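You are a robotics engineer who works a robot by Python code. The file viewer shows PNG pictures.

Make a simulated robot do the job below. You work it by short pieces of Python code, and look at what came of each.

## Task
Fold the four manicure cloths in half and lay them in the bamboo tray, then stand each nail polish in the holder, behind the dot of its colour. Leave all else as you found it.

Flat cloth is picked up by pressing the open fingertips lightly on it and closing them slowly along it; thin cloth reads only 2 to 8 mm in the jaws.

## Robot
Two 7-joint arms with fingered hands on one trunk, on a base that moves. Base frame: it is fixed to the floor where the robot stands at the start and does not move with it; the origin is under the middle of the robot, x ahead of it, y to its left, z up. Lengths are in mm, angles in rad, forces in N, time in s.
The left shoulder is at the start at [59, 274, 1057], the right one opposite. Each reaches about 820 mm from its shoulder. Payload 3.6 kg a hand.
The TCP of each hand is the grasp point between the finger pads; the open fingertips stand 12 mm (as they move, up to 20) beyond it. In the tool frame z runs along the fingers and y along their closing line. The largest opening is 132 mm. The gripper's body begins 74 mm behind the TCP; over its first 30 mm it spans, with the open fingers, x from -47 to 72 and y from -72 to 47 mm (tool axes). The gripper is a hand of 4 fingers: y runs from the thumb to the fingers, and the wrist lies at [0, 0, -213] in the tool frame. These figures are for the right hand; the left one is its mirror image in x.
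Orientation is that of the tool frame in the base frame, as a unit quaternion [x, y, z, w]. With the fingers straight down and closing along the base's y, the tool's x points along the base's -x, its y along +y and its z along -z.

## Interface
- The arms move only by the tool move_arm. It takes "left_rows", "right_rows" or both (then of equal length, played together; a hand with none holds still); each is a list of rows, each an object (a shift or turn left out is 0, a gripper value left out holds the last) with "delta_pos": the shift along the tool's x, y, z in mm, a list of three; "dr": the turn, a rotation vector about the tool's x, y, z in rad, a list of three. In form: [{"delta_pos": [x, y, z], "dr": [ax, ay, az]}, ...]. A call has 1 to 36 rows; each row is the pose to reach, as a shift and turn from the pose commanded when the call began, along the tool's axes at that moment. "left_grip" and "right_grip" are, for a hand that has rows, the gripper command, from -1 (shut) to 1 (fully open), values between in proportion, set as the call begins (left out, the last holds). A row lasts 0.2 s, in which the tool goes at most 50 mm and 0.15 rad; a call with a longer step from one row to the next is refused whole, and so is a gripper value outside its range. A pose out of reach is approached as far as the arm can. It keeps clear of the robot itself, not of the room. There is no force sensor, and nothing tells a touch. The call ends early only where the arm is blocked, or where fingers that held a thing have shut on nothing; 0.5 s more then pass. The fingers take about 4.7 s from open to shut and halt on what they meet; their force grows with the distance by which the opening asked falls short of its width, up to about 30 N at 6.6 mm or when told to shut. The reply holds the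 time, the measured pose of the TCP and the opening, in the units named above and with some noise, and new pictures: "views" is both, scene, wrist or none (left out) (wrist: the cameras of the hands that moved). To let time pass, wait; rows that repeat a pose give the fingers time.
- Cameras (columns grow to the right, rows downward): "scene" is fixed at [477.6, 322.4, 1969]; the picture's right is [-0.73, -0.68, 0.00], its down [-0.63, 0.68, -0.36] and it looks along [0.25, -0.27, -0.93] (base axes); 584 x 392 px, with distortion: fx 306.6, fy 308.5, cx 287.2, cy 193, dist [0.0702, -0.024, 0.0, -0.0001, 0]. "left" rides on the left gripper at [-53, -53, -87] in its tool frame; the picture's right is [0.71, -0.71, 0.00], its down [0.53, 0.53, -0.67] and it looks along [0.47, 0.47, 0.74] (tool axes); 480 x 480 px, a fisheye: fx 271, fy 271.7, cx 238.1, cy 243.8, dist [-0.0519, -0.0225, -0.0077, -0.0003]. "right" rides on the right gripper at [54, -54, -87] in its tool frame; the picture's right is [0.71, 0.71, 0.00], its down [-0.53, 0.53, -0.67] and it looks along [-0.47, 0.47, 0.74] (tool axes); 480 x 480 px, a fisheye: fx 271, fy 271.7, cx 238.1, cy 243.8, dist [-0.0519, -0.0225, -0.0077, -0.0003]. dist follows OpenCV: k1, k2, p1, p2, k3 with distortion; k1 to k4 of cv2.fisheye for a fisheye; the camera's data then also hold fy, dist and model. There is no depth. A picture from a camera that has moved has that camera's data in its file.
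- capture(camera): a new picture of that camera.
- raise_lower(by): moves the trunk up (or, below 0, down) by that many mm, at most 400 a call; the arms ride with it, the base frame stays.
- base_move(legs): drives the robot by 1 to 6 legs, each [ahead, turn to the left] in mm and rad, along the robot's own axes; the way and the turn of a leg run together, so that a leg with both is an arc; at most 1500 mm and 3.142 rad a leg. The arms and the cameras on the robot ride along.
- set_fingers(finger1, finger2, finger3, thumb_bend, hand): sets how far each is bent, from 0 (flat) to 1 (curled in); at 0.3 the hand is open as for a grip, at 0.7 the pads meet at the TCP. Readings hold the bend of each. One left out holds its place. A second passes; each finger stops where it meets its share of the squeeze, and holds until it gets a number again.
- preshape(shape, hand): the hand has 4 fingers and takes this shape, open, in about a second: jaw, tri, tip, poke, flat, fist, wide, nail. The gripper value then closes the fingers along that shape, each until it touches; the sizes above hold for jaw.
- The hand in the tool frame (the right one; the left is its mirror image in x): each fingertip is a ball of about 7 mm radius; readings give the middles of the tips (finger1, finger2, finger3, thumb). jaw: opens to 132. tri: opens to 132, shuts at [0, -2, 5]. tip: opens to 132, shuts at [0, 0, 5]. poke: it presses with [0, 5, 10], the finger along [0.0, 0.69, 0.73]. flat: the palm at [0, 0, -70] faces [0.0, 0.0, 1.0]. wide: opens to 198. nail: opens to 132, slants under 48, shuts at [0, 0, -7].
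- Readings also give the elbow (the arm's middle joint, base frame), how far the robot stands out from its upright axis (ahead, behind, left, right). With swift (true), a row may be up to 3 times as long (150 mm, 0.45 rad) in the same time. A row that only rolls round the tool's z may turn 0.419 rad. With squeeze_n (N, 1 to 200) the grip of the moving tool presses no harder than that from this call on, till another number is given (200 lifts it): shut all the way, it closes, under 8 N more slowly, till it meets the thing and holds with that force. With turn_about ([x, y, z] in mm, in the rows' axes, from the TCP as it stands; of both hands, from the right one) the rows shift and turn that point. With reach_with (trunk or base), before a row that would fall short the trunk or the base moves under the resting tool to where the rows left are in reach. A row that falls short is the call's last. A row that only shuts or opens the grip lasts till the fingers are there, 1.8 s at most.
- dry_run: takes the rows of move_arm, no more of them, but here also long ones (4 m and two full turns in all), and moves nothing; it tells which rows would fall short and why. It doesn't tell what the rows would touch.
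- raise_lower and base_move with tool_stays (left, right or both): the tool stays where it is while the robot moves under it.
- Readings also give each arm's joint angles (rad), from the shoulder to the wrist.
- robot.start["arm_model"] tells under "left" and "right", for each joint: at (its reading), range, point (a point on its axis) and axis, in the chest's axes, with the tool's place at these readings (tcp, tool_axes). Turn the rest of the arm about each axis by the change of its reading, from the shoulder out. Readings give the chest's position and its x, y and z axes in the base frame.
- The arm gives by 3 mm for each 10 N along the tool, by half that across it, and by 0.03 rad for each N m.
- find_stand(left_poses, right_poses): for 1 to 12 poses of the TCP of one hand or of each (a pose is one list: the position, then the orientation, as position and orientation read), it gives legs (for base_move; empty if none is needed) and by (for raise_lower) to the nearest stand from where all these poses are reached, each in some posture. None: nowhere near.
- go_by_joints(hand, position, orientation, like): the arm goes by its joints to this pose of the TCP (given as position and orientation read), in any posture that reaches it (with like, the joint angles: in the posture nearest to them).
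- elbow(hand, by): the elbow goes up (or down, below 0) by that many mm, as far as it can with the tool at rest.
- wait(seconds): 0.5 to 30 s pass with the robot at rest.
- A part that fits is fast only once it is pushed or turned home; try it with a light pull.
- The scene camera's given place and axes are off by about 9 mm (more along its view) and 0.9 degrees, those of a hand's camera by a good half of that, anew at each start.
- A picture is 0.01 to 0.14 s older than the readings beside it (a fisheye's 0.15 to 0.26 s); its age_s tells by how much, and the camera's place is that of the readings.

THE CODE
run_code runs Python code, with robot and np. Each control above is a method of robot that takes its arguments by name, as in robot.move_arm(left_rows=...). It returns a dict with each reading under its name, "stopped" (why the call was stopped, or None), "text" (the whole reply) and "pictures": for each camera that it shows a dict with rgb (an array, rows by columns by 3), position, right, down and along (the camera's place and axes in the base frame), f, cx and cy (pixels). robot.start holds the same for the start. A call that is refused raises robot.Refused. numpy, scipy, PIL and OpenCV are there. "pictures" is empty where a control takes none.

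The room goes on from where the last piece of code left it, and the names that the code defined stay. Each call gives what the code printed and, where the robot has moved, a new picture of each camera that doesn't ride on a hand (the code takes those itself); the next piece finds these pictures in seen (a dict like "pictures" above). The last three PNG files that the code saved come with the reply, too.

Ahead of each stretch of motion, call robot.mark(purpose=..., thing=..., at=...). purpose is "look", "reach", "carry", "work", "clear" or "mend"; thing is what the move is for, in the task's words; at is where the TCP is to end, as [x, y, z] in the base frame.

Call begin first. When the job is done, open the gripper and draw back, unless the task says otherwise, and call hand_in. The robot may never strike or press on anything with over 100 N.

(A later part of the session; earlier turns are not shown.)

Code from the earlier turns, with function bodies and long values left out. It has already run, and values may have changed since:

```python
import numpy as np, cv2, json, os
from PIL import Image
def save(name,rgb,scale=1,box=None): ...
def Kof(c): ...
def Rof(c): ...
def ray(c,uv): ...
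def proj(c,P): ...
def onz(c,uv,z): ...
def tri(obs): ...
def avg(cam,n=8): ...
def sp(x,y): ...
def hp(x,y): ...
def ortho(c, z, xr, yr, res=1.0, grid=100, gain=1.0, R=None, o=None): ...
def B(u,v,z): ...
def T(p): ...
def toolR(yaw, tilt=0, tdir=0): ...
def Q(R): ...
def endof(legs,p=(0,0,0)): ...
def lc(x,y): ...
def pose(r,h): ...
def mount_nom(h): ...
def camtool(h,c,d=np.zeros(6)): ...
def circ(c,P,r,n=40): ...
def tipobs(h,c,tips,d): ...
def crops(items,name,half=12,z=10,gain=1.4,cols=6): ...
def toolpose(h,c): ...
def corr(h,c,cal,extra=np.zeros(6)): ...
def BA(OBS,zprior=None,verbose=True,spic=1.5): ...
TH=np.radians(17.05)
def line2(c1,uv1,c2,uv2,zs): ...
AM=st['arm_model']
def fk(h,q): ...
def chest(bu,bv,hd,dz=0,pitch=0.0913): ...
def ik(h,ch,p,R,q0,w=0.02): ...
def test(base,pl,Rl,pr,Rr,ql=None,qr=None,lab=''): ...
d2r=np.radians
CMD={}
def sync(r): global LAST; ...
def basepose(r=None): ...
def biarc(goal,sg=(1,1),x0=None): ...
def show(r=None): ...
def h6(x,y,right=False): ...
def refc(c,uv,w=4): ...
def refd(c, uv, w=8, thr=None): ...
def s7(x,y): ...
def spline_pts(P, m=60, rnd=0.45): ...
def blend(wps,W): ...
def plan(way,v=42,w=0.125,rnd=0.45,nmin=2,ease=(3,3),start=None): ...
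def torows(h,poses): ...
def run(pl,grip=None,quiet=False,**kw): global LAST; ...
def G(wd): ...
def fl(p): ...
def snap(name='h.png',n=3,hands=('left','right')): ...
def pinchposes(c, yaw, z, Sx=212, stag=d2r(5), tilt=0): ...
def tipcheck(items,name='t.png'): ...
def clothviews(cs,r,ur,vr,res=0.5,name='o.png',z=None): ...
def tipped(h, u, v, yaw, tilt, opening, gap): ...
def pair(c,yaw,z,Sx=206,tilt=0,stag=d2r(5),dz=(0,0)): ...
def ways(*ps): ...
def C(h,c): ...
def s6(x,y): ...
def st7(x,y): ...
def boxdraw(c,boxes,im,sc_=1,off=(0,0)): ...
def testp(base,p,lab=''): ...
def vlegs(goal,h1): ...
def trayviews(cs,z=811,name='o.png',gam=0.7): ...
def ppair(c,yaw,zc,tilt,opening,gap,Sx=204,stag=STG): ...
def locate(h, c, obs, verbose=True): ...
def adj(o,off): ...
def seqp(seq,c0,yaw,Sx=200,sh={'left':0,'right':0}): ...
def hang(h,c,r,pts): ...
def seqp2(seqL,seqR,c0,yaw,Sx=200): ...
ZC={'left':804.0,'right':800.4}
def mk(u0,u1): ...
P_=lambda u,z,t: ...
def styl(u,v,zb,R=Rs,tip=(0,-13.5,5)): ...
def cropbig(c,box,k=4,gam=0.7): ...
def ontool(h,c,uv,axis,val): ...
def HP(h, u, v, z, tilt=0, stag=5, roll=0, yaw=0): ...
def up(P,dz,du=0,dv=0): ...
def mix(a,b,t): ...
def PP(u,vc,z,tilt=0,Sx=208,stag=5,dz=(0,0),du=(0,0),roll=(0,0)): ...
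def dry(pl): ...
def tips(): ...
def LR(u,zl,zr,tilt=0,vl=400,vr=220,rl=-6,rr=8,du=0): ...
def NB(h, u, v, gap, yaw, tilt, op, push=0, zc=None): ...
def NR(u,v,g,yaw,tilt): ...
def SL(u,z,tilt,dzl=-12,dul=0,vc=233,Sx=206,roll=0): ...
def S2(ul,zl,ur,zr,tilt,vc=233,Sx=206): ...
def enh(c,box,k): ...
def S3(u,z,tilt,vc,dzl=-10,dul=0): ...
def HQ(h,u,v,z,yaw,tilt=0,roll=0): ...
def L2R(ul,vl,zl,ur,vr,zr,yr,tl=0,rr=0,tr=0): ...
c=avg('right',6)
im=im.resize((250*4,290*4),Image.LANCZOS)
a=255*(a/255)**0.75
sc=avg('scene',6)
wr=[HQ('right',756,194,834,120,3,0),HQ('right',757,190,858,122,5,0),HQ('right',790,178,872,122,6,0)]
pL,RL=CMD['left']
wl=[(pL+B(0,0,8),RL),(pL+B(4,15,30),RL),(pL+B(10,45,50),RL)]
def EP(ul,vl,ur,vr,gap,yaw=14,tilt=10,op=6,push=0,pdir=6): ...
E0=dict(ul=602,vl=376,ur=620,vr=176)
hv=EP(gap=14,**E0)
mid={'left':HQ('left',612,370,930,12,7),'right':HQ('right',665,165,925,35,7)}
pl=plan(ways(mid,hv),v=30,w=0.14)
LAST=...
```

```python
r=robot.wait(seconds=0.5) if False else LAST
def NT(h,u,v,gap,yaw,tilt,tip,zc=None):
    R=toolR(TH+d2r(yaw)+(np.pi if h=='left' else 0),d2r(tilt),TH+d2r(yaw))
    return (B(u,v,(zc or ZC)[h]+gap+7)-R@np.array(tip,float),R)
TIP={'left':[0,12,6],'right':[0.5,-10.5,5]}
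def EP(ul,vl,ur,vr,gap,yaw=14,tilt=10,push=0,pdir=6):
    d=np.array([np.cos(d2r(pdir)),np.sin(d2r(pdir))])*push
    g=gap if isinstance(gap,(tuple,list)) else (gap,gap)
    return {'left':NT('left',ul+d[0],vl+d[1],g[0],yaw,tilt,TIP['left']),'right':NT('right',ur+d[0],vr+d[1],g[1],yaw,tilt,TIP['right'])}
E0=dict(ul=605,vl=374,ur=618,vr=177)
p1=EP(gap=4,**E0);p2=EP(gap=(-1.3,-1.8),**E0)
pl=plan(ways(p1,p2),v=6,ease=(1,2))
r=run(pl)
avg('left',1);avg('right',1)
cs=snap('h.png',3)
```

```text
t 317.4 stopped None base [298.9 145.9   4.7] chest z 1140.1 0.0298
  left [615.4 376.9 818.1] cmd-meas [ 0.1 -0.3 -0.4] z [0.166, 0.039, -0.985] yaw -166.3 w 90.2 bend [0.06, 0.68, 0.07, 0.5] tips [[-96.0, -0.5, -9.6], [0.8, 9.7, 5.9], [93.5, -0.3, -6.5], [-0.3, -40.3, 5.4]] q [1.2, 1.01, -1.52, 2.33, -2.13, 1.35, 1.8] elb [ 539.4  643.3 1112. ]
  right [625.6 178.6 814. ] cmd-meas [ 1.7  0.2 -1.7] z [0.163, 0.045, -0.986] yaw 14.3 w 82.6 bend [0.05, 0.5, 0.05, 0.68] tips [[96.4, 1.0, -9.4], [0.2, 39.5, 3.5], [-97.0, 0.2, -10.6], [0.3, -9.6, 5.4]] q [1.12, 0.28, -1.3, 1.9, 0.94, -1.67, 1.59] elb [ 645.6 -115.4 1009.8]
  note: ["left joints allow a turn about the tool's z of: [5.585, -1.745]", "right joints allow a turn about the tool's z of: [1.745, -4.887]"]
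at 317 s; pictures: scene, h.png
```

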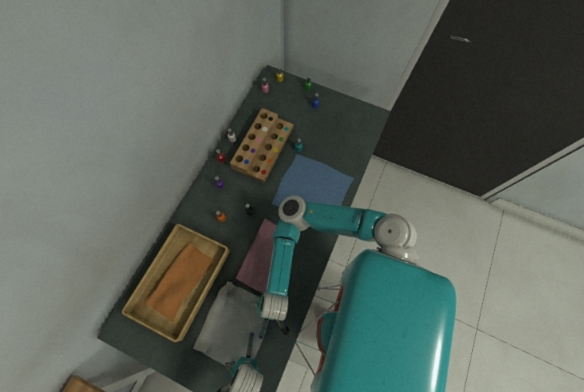

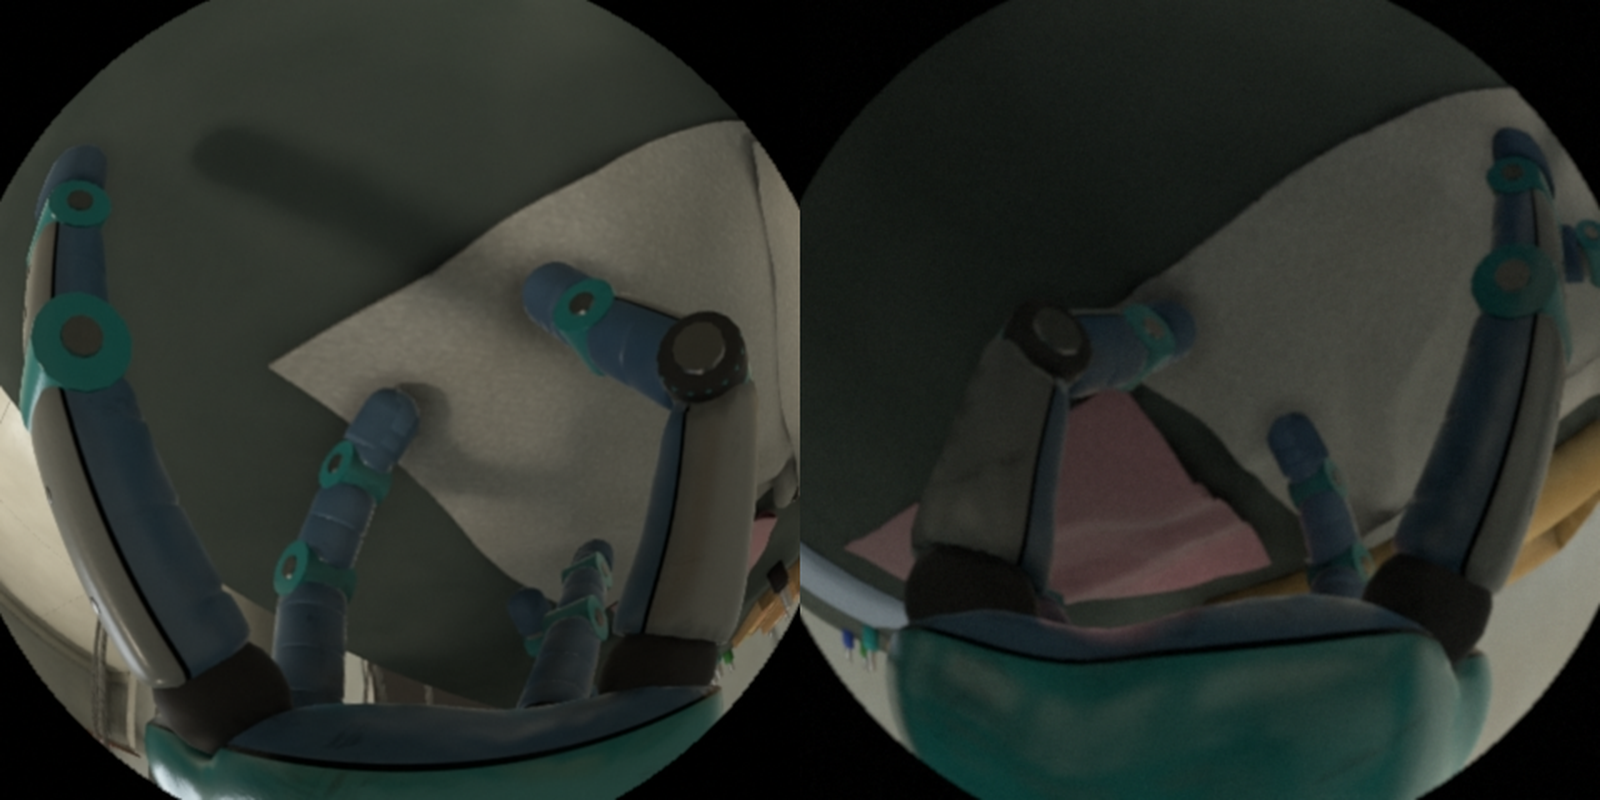

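```python
def dzs(r): return {h:round(float(pose(r,h)[0][2]-CMD[h][0][2]),2) for h in('left','right')}
g=[-1.3,-1.8]
g=[g[0]-2.2,g[1]-1.8]
p=EP(gap=tuple(g),**E0)
r=run({h:[p[h]] for h in p},quiet=True);print(g,dzs(r),[T(pose(r,h)[0]) for h in p],r['left_fingertips'],r['right_fingertips'])
avg('left',1);avg('right',1)
cs=snap('h.png',3)
```

```text
note: ["left joints allow a turn about the tool's z of: [5.585, -1.745]", "right joints allow a turn about the tool's z of: [1.745, -4.887]"]
[-3.5, -3.6] {'left': 1.31, 'right': 3.05} [array([614.8, 376.9, 816.8]), array([625.8, 178.7, 813.6])] [[-96.0, -0.5, -9.6], [0.5, 9.7, 4.5], [94.6, 0.1, -7.7], [-0.3, -40.3, 5.4]] [[96.4, 1.0, -9.4], [0.2, 39.5, 3.5], [-97.0, 0.2, -10.6], [0.3, -9.6, 5.4]]
at 318 s; pictures: scene, h.png
```

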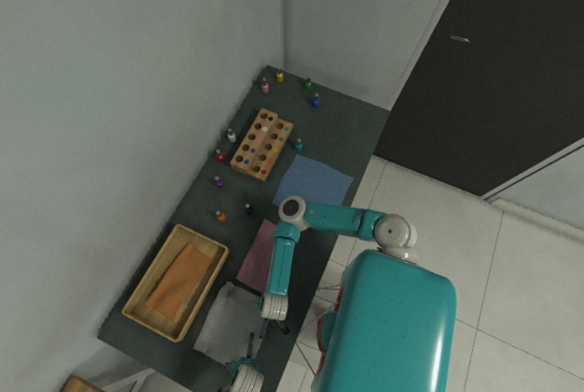

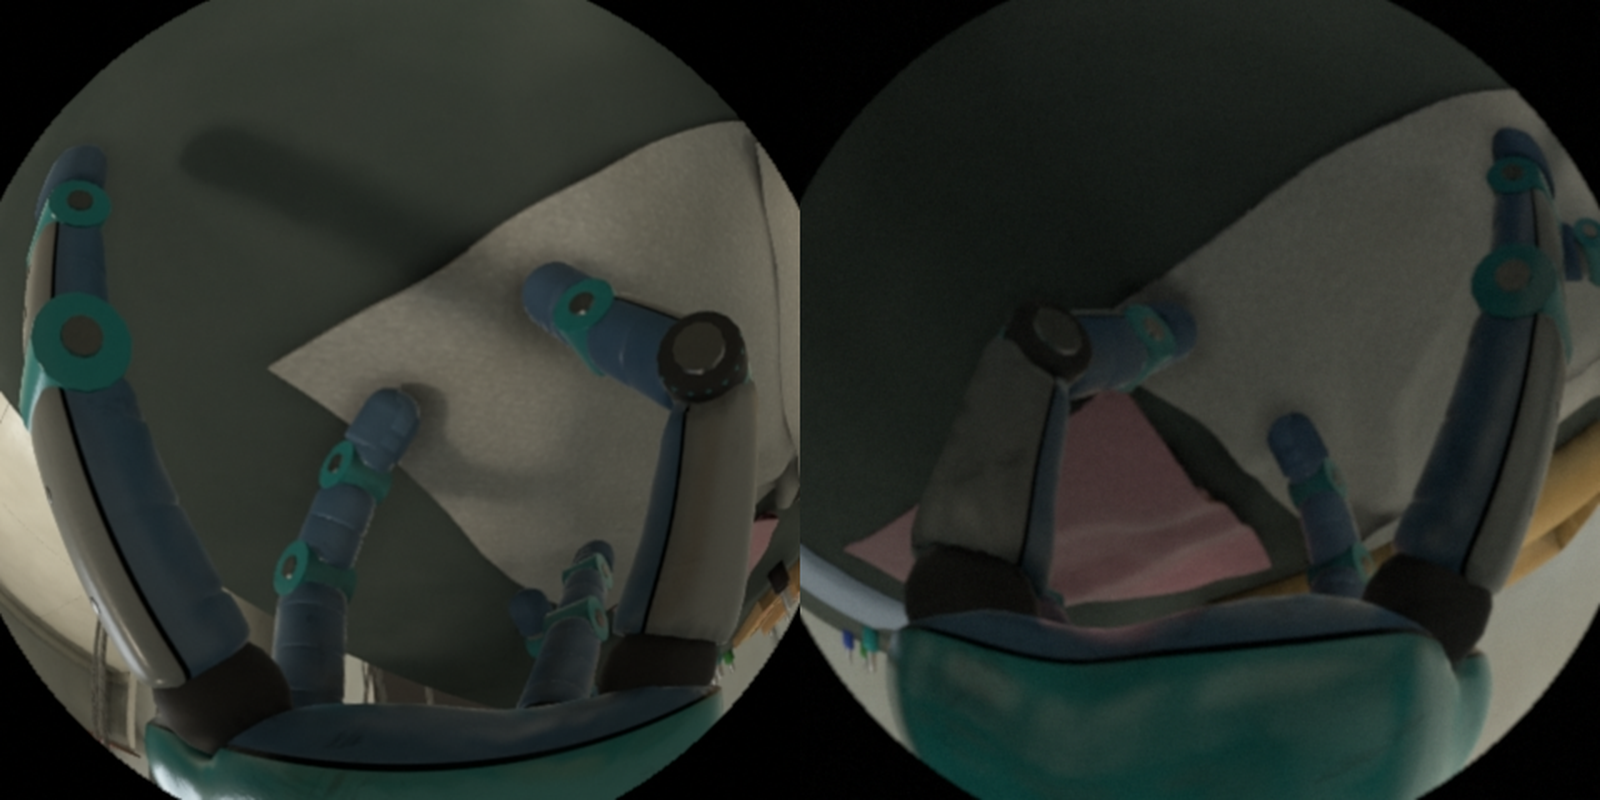

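```python
g=(-3.6,-3.3)
p=EP(gap=g,push=27,**E0)
pl=plan(ways(p),v=6,ease=(2,2))
r=run(pl,quiet=True);print(dzs(r),[T(pose(r,h)[0]) for h in p],r['left_fingertips'],r['right_fingertips'])
avg('left',1);avg('right',1)
cs=snap('h.png',3)
```

```text
note: ["left joints allow a turn about the tool's z of: [5.411, -1.745]", "right joints allow a turn about the tool's z of: [1.92, -4.712]"]
{'left': 1.61, 'right': 2.35} [array([641.3, 379.7, 817. ]), array([652.2, 181.8, 813.2])] [[-96.0, -0.5, -9.6], [0.4, 10.7, 6.5], [95.8, -0.5, -8.2], [-0.3, -40.3, 5.4]] [[96.4, 1.0, -9.4], [0.2, 39.5, 3.5], [-97.0, 0.2, -10.6], [0.4, -9.3, 4.6]]
at 320 s; pictures: scene, h.png
```

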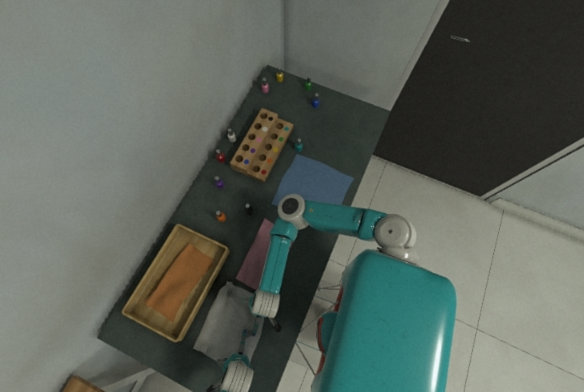

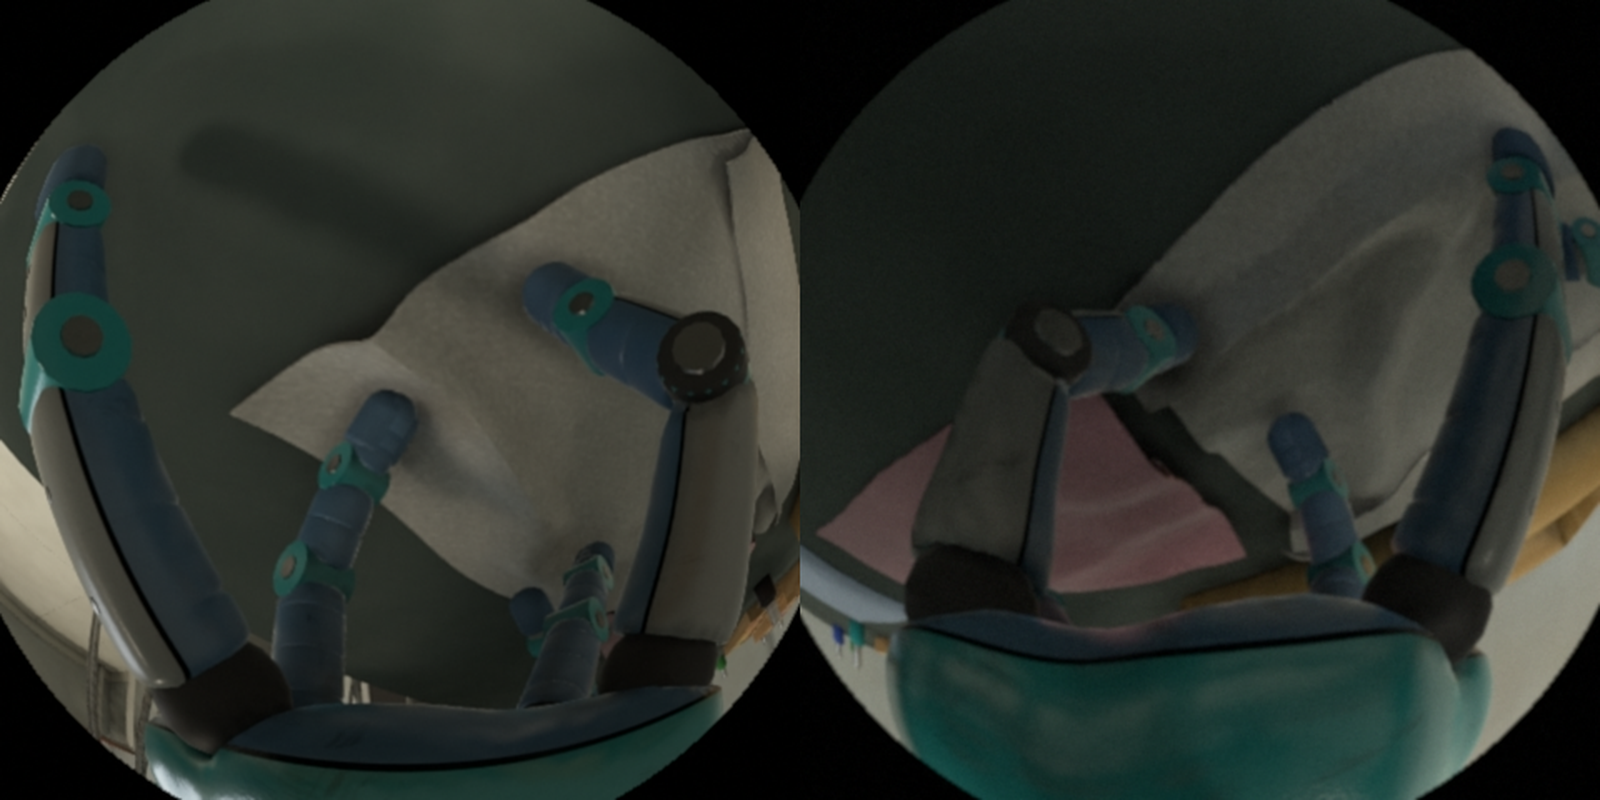

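```python
cl=avg('left',6);cr=avg('right',6)
def big(c,box,k=4,gam=0.7):
    im=Image.fromarray(c['rgb']).crop(box);im=im.resize((im.width*k,im.height*k),Image.LANCZOS)
    a=np.array(im).astype(float);a=a/np.percentile(a,99.5);return (255*np.clip(a,0,1)**gam).astype(np.uint8)
Image.fromarray(np.hstack([big(cl,(120,120,360,360),3),big(cr,(150,120,390,360),3)])).save('c.png')
clothviews([('left',cl),('right',cr)],LAST,(560,860),(110,440),0.45,'o.png')
```

```text
at 320 s; pictures: c.png, o.png
```

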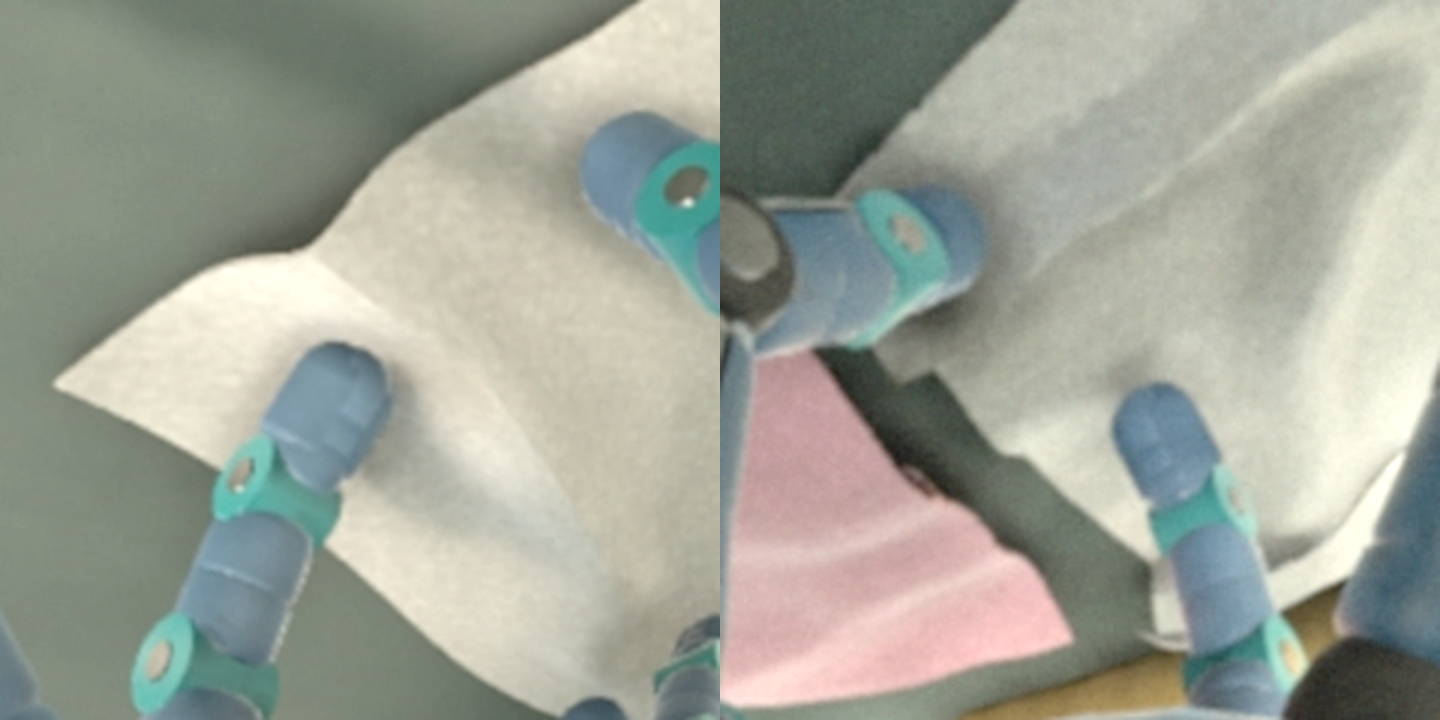

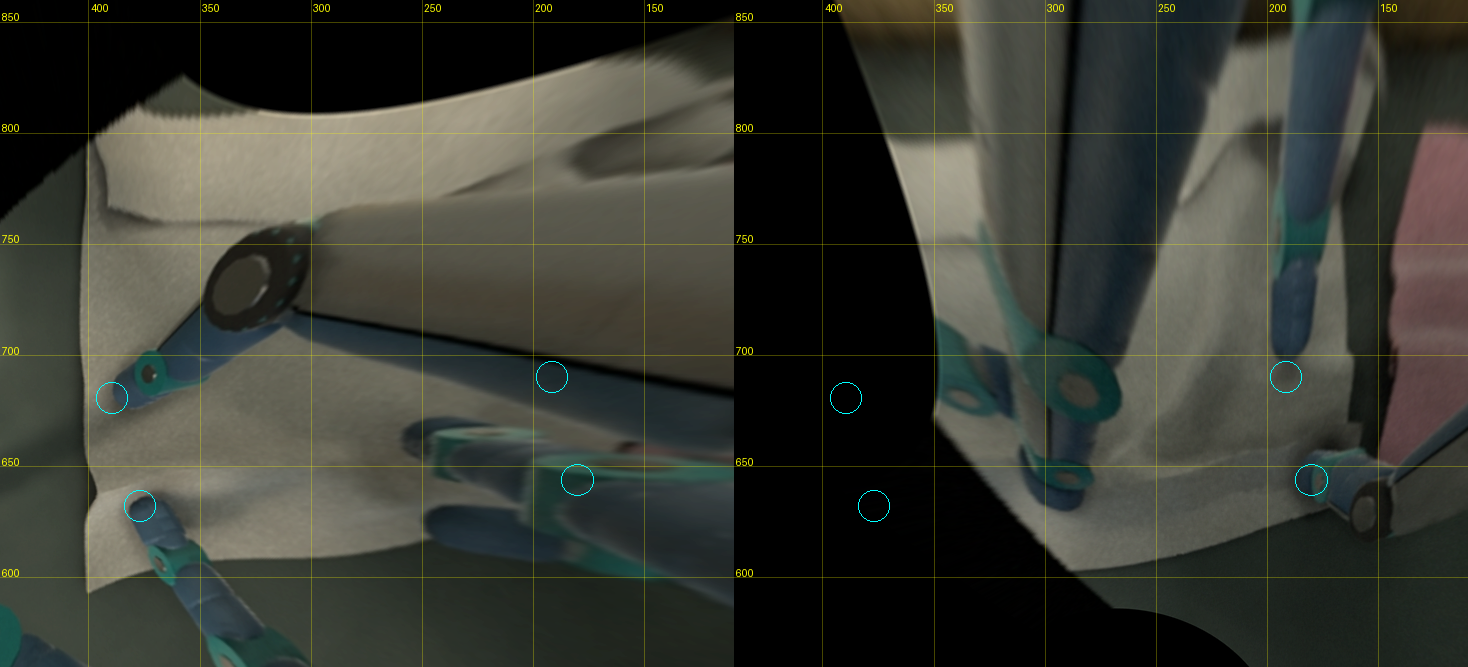

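```python
g=(-3.4,-3.4)
p=EP(gap=g,push=43,**E0)
pl=plan(ways(p),v=5,ease=(2,2))
r=run(pl,quiet=True);print(dzs(r),[T(pose(r,h)[0]) for h in p],r['left_fingertips'],r['right_fingertips'])
avg('left',1);avg('right',1)
cl=avg('left',4);cr=avg('right',4)
Image.fromarray(np.hstack([big(cl,(120,120,360,360),3),big(cr,(150,120,390,360),3)])).save('c.png')
clothviews([('left',cl),('right',cr)],LAST,(560,860),(110,440),0.45,'o.png')
```

```text
note: ["left joints allow a turn about the tool's z of: [5.236, -1.92]", "right joints allow a turn about the tool's z of: [1.92, -4.712]"]
{'left': 1.61, 'right': 2.85} [array([658.1, 381.5, 817.2]), array([667.8, 183.3, 813.6])] [[-96.0, -0.5, -9.6], [0.5, 10.4, 4.8], [95.8, -0.5, -8.2], [-0.3, -40.3, 5.4]] [[96.4, 1.0, -9.4], [0.2, 39.5, 3.5], [-97.0, 0.2, -10.6], [-0.1, -9.8, 5.2]]
at 321 s; pictures: scene, c.png, o.png
```

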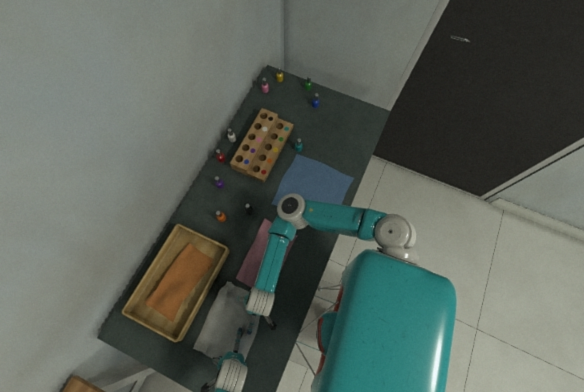

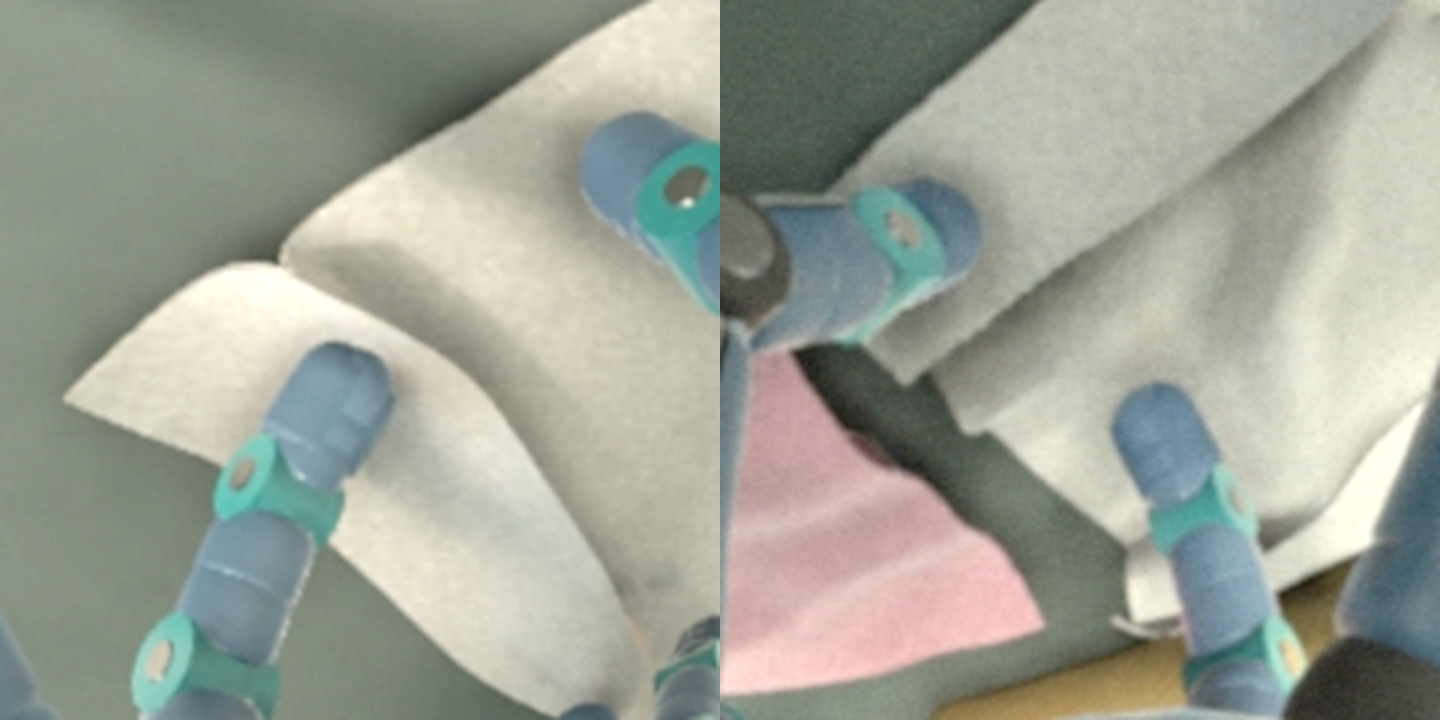

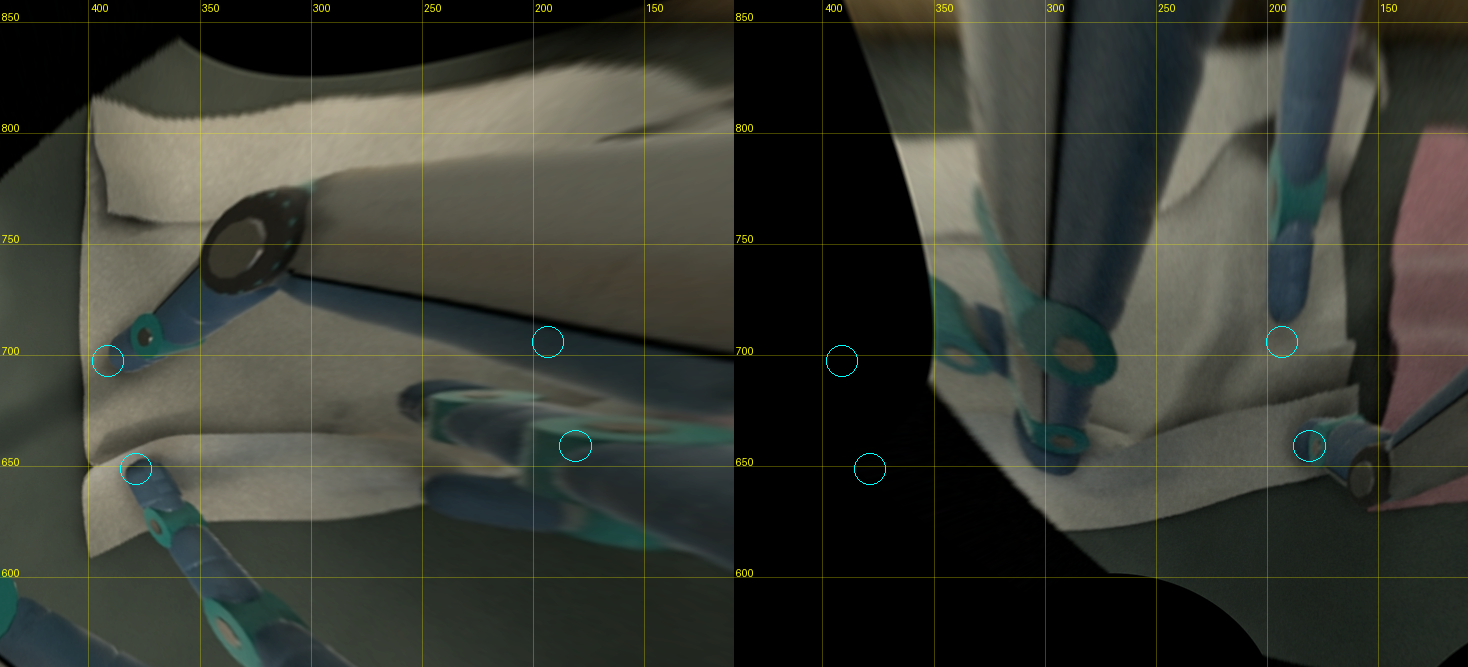

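```python
robot.set_fingers(hand='left',thumb_bend=0.72)
r=robot.set_fingers(hand='right',finger2=0.72)
r=robot.wait(seconds=0.6);LAST=r;show(r)
avg('left',1);avg('right',1)
cl=avg('left',4);cr=avg('right',4)
Image.fromarray(np.hstack([big(cl,(120,120,360,360),3),big(cr,(150,120,390,360),3)])).save('c.png')
```

```text
t 325.1 stopped None base [298.9 145.9   4.7] chest z 1139.6 0.0294
  left [657.9 381.6 817.1] cmd-meas [ 0.3 -0.5 -1.5] z [0.166, 0.039, -0.985] yaw -166.3 w 82.2 bend [0.06, 0.68, 0.06, 0.71] tips [[-96.0, -0.5, -9.6], [0.5, 10.4, 4.8], [95.8, -0.5, -8.2], [0.2, -5.7, 5.2]] q [1.22, 1.0, -1.5, 2.18, -2.06, 1.31, 1.67] elb [ 545.   638.2 1114.9]
  right [668.  183.3 813.7] cmd-meas [ 2.1  0.  -3. ] z [0.16, 0.046, -0.986] yaw 14.3 w 82.9 bend [0.05, 0.61, 0.05, 0.68] tips [[96.4, 1.0, -9.4], [0.1, 21.0, 8.3], [-97.0, 0.2, -10.6], [-0.1, -9.8, 5.2]] q [1.16, 0.3, -1.28, 1.77, 0.98, -1.6, 1.47] elb [ 652.  -115.2 1022.9]
at 326 s; pictures: scene, c.png
```

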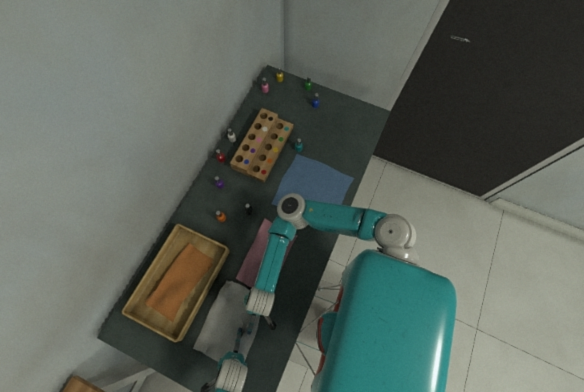

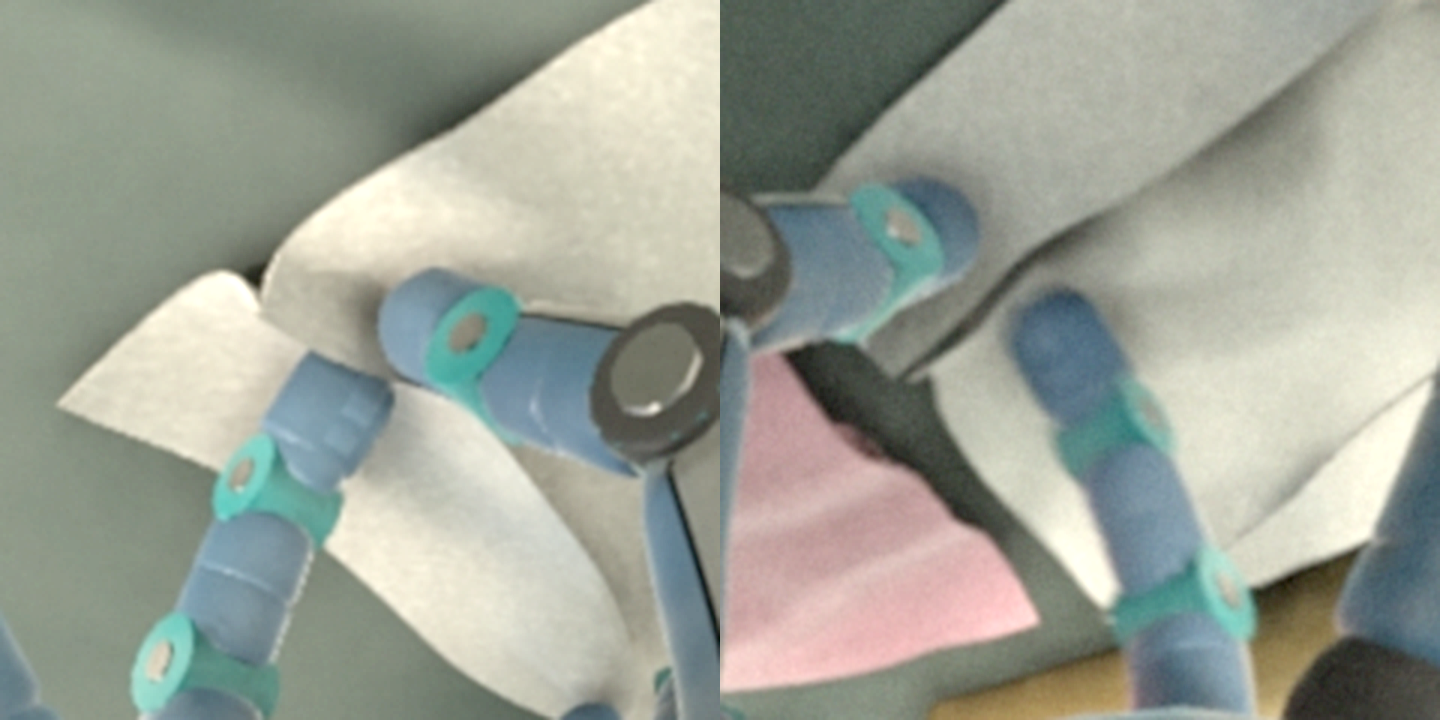

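```python
pa=EP(gap=(-2.8,-2.8),push=43,tilt=11,**E0);pb=EP(gap=(-2.2,-2.2),push=43,tilt=14,**E0)
pl={'left':[pa['left']]*2+[EP(gap=-1.5,push=43,tilt=12,**E0)['left']]*4,'right':[pa['right'],mix(pa['right'],pb['right'],0.5) if False else pb['right']]+[pb['right']]*4}
r=run(pl,grip=-1,squeeze_n=14)
avg('left',1);avg('right',1)
cl=avg('left',4);cr=avg('right',4)
Image.fromarray(np.hstack([big(cl,(120,120,360,360),3),big(cr,(150,120,390,360),3)])).save('c.png')
```

```text
t 327.7 stopped None base [298.9 145.9   4.7] chest z 1139.6 0.0296
  left [657.7 380.8 818. ] cmd-meas [ 0.3  0.2 -0.1] z [0.203, 0.046, -0.978] yaw -166.5 w 0.0 bend [0.23, 0.69, 0.18, 0.7] tips [[-80.0, 0.0, 0.8], [0.0, 7.6, 4.7], [83.7, -0.8, 0.0], [0.2, -4.7, 6.4]] q [1.22, 1.0, -1.5, 2.21, -2.11, 1.32, 1.71] elb [ 545.   638.4 1113.2]
  right [668.  182.9 816.3] cmd-meas [ 1.6  0.3 -3.7] z [0.229, 0.064, -0.971] yaw 13.9 w 0.3 bend [0.23, 0.7, 0.23, 0.69] tips [[80.4, -0.1, 1.8], [-0.2, 6.7, 6.0], [-80.1, -0.7, 2.2], [-0.4, -7.0, 4.9]] q [1.16, 0.3, -1.3, 1.83, 0.91, -1.6, 1.52] elb [ 651.9 -118.5 1022. ]
  note: ["left joints allow a turn about the tool's z of: [5.411, -1.92]", "right joints allow a turn about the tool's z of: [2.094, -4.887]"]
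at 328 s; pictures: scene, c.png
```

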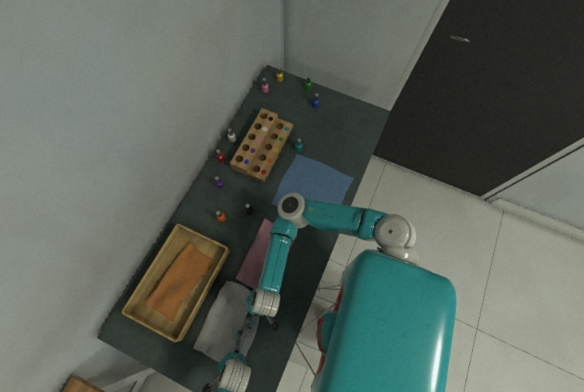

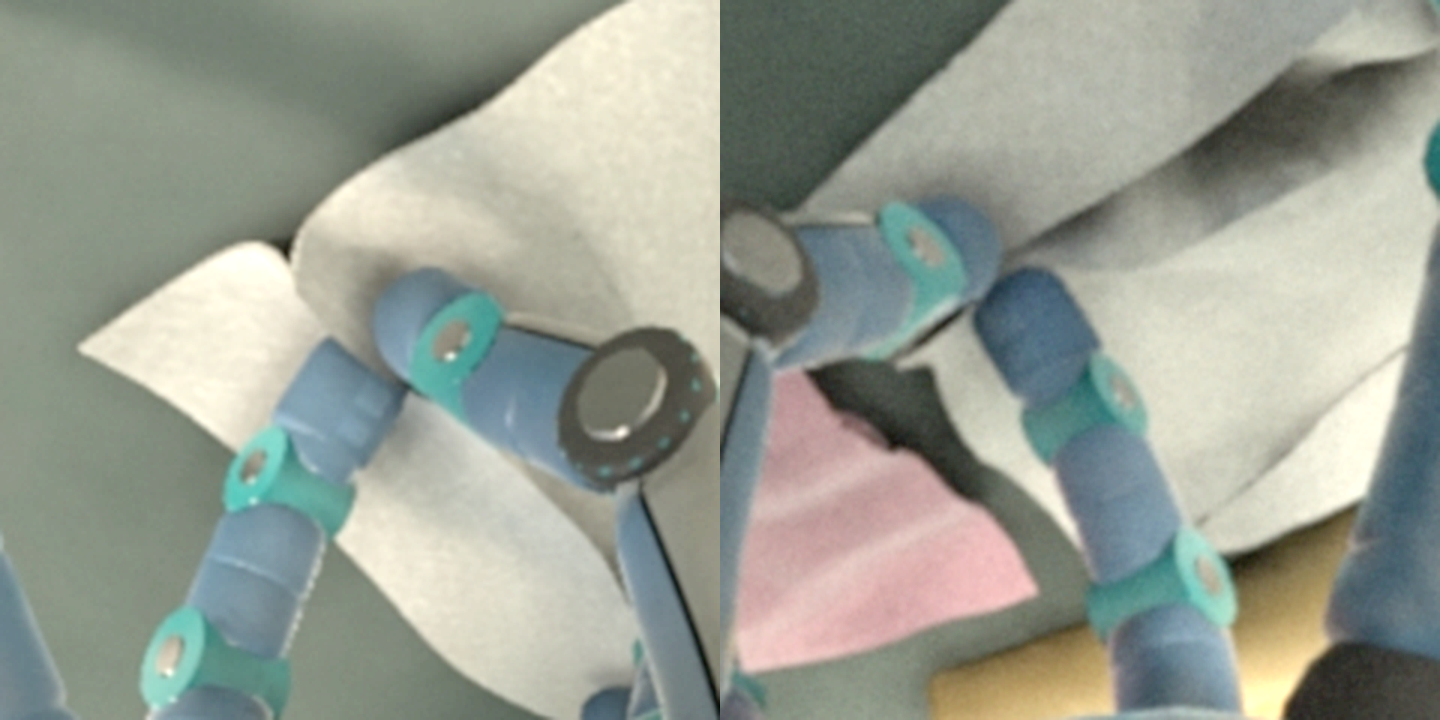

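```python
p={h:(CMD[h][0]+B(4,0,30),CMD[h][1]) for h in CMD}
pl=plan(ways(p),v=9,ease=(2,1))
r=run(pl)
avg('left',1);avg('right',1)
cs=snap('h.png',3)
```

```text
t 329.0 stopped None base [298.9 145.9   4.7] chest z 1139.6 0.03
  left [662.1 381.6 847.1] cmd-meas [-0.2 -0.6  0.8] z [0.201, 0.047, -0.978] yaw -166.5 w 0.0 bend [0.27, 0.69, 0.27, 0.7] tips [[-76.7, 0.1, 3.9], [0.0, 7.6, 4.7], [75.5, 0.3, 3.3], [0.2, -4.7, 6.4]] q [1.28, 1.03, -1.48, 2.23, -2.02, 1.34, 1.7] elb [ 544.5  640.5 1135.1]
  right [672.2 183.  844.1] cmd-meas [ 1.4  0.1 -1.5] z [0.229, 0.064, -0.971] yaw 13.9 w 0.3 bend [0.27, 0.7, 0.28, 0.69] tips [[76.3, -0.2, 4.2], [-0.3, 6.8, 4.7], [-74.9, 0.1, 3.3], [-0.4, -7.0, 4.9]] q [1.2, 0.31, -1.25, 1.85, 0.96, -1.65, 1.52] elb [ 657.7 -116.9 1036. ]
  note: ["left joints allow a turn about the tool's z of: [5.236, -1.745]", "right joints allow a turn about the tool's z of: [1.92, -4.712]"]
at 330 s; pictures: scene, h.png
```

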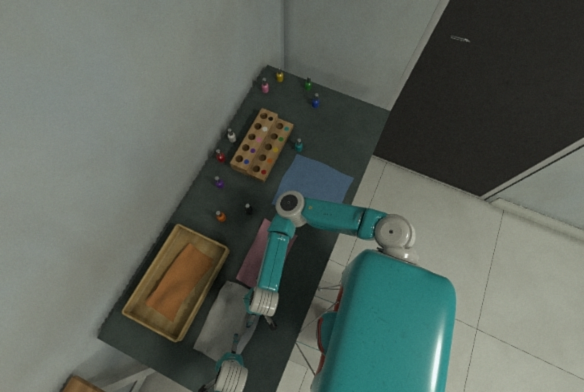

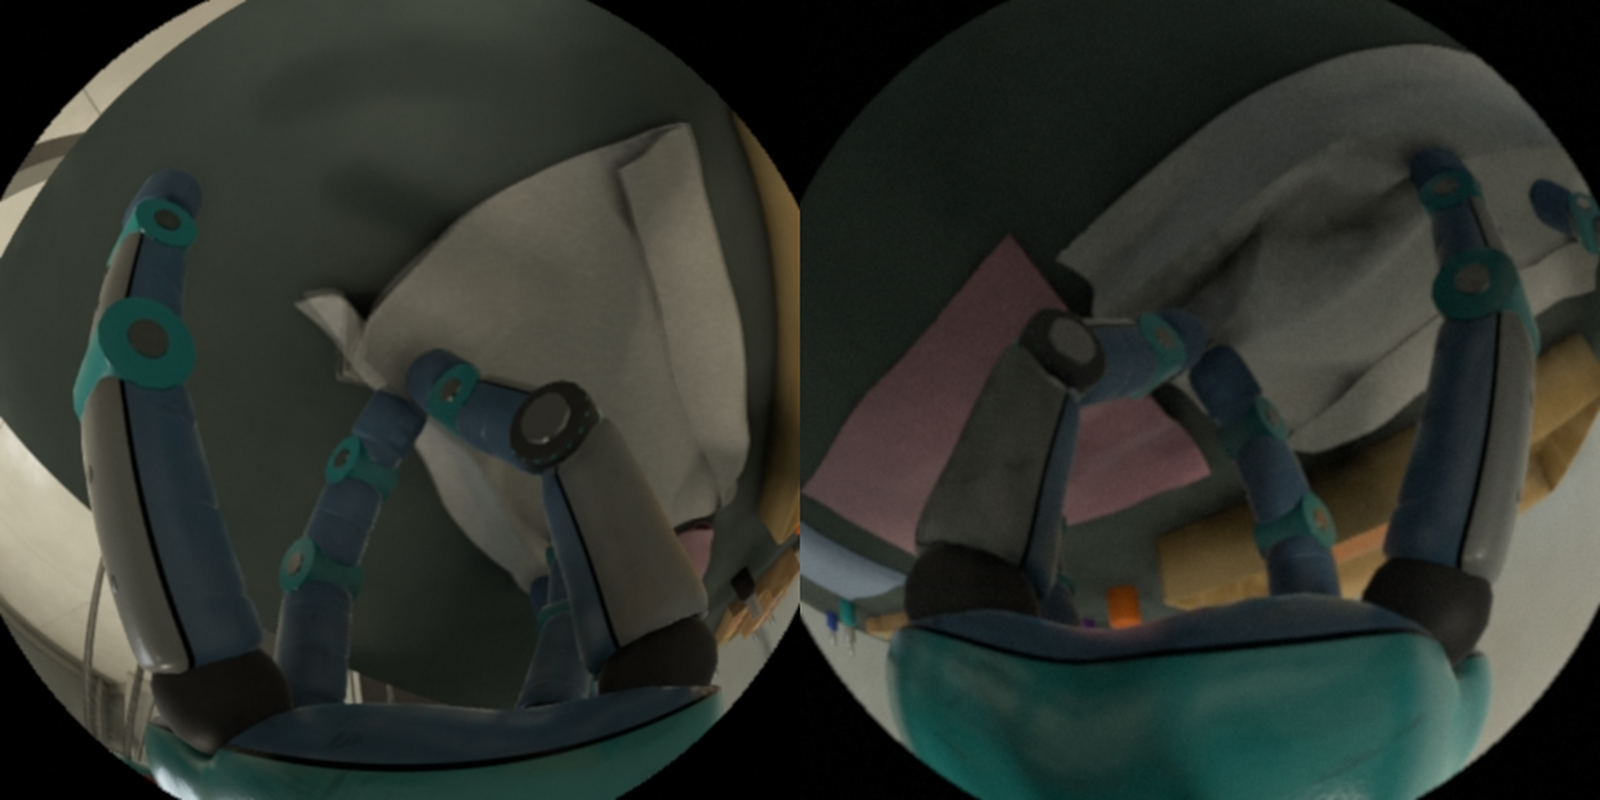

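```python
def WP(u,z,tilt,vl=383,vr=184,du=4,dz=0,yaw=13):
    return {'left':HQ('left',u-du,vl,z+dz,yaw,tilt),'right':HQ('right',u+du,vr,z-dz,yaw,tilt)}
w=ways(WP(700,915,11),WP(745,995,9),WP(778,1040,8))
pl=plan(w,v=26,ease=(2,4))
robot.mark(purpose='mend',thing='white manicure cloth',at=w['right'][-1][0].tolist())
if dry(pl):
    r=run(pl)
    avg('left',1);avg('right',1)
    cs=snap('h.png',3)
    sc=avg('scene',4)
    Image.fromarray(sc['rgb']).crop((120,200,320,392)).resize((1000,960),Image.LANCZOS).save('s.png')
print(AM['left']['range'],AM['right']['range'])
```

```text
dry 11 ok
t 333.2 stopped None base [298.9 145.9   4.7] chest z 1141.4 0.0295
  left [ 773.8  383.3 1039.9] cmd-meas [ 0.2 -0.3  0.1] z [0.143, -0.004, -0.99] yaw -167.0 w 0.0 bend [0.27, 0.7, 0.27, 0.7] tips [[-76.7, 0.1, 3.9], [-0.2, 7.2, 4.2], [74.7, 0.5, 3.9], [-0.2, -4.4, 6.3]] q [1.62, 1.01, -1.25, 1.74, -1.47, 1.55, 1.22] elb [ 562.6  609.8 1229. ]
  right [ 782.1  183.6 1040.8] cmd-meas [-0.1  0.4 -0.8] z [0.134, 0.003, -0.991] yaw 13.3 w 0.3 bend [0.27, 0.7, 0.28, 0.69] tips [[76.3, -0.2, 4.2], [0.3, 6.4, 5.2], [-74.9, 0.1, 3.3], [-0.4, -7.0, 4.9]] q [1.64, 0.37, -1.05, 1.36, 1.44, -1.78, 1.15] elb [ 677.7  -88.6 1187.3]
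  note: ["left joints allow a turn about the tool's z of: [4.189, -1.745]", "right joints allow a turn about the tool's z of: [1.92, -4.014]"]
[[-1.15192, 2.96706], [-0.40143, 2.56563], [-2.56563, 2.56563], [0.03491, 2.51327], [-2.86234, 2.86234], [-2.00713, 2.00713], [-3.00197, 3.00197]] [[-1.15192, 2.96706], [-0.40143, 2.56563], [-2.56563, 2.56563], [0.03491, 2.51327], [-2.86234, 2.86234], [-2.00713, 2.00713], [-3.00197, 3.00197]]
at 335 s; pictures: scene, h.png, s.png
```

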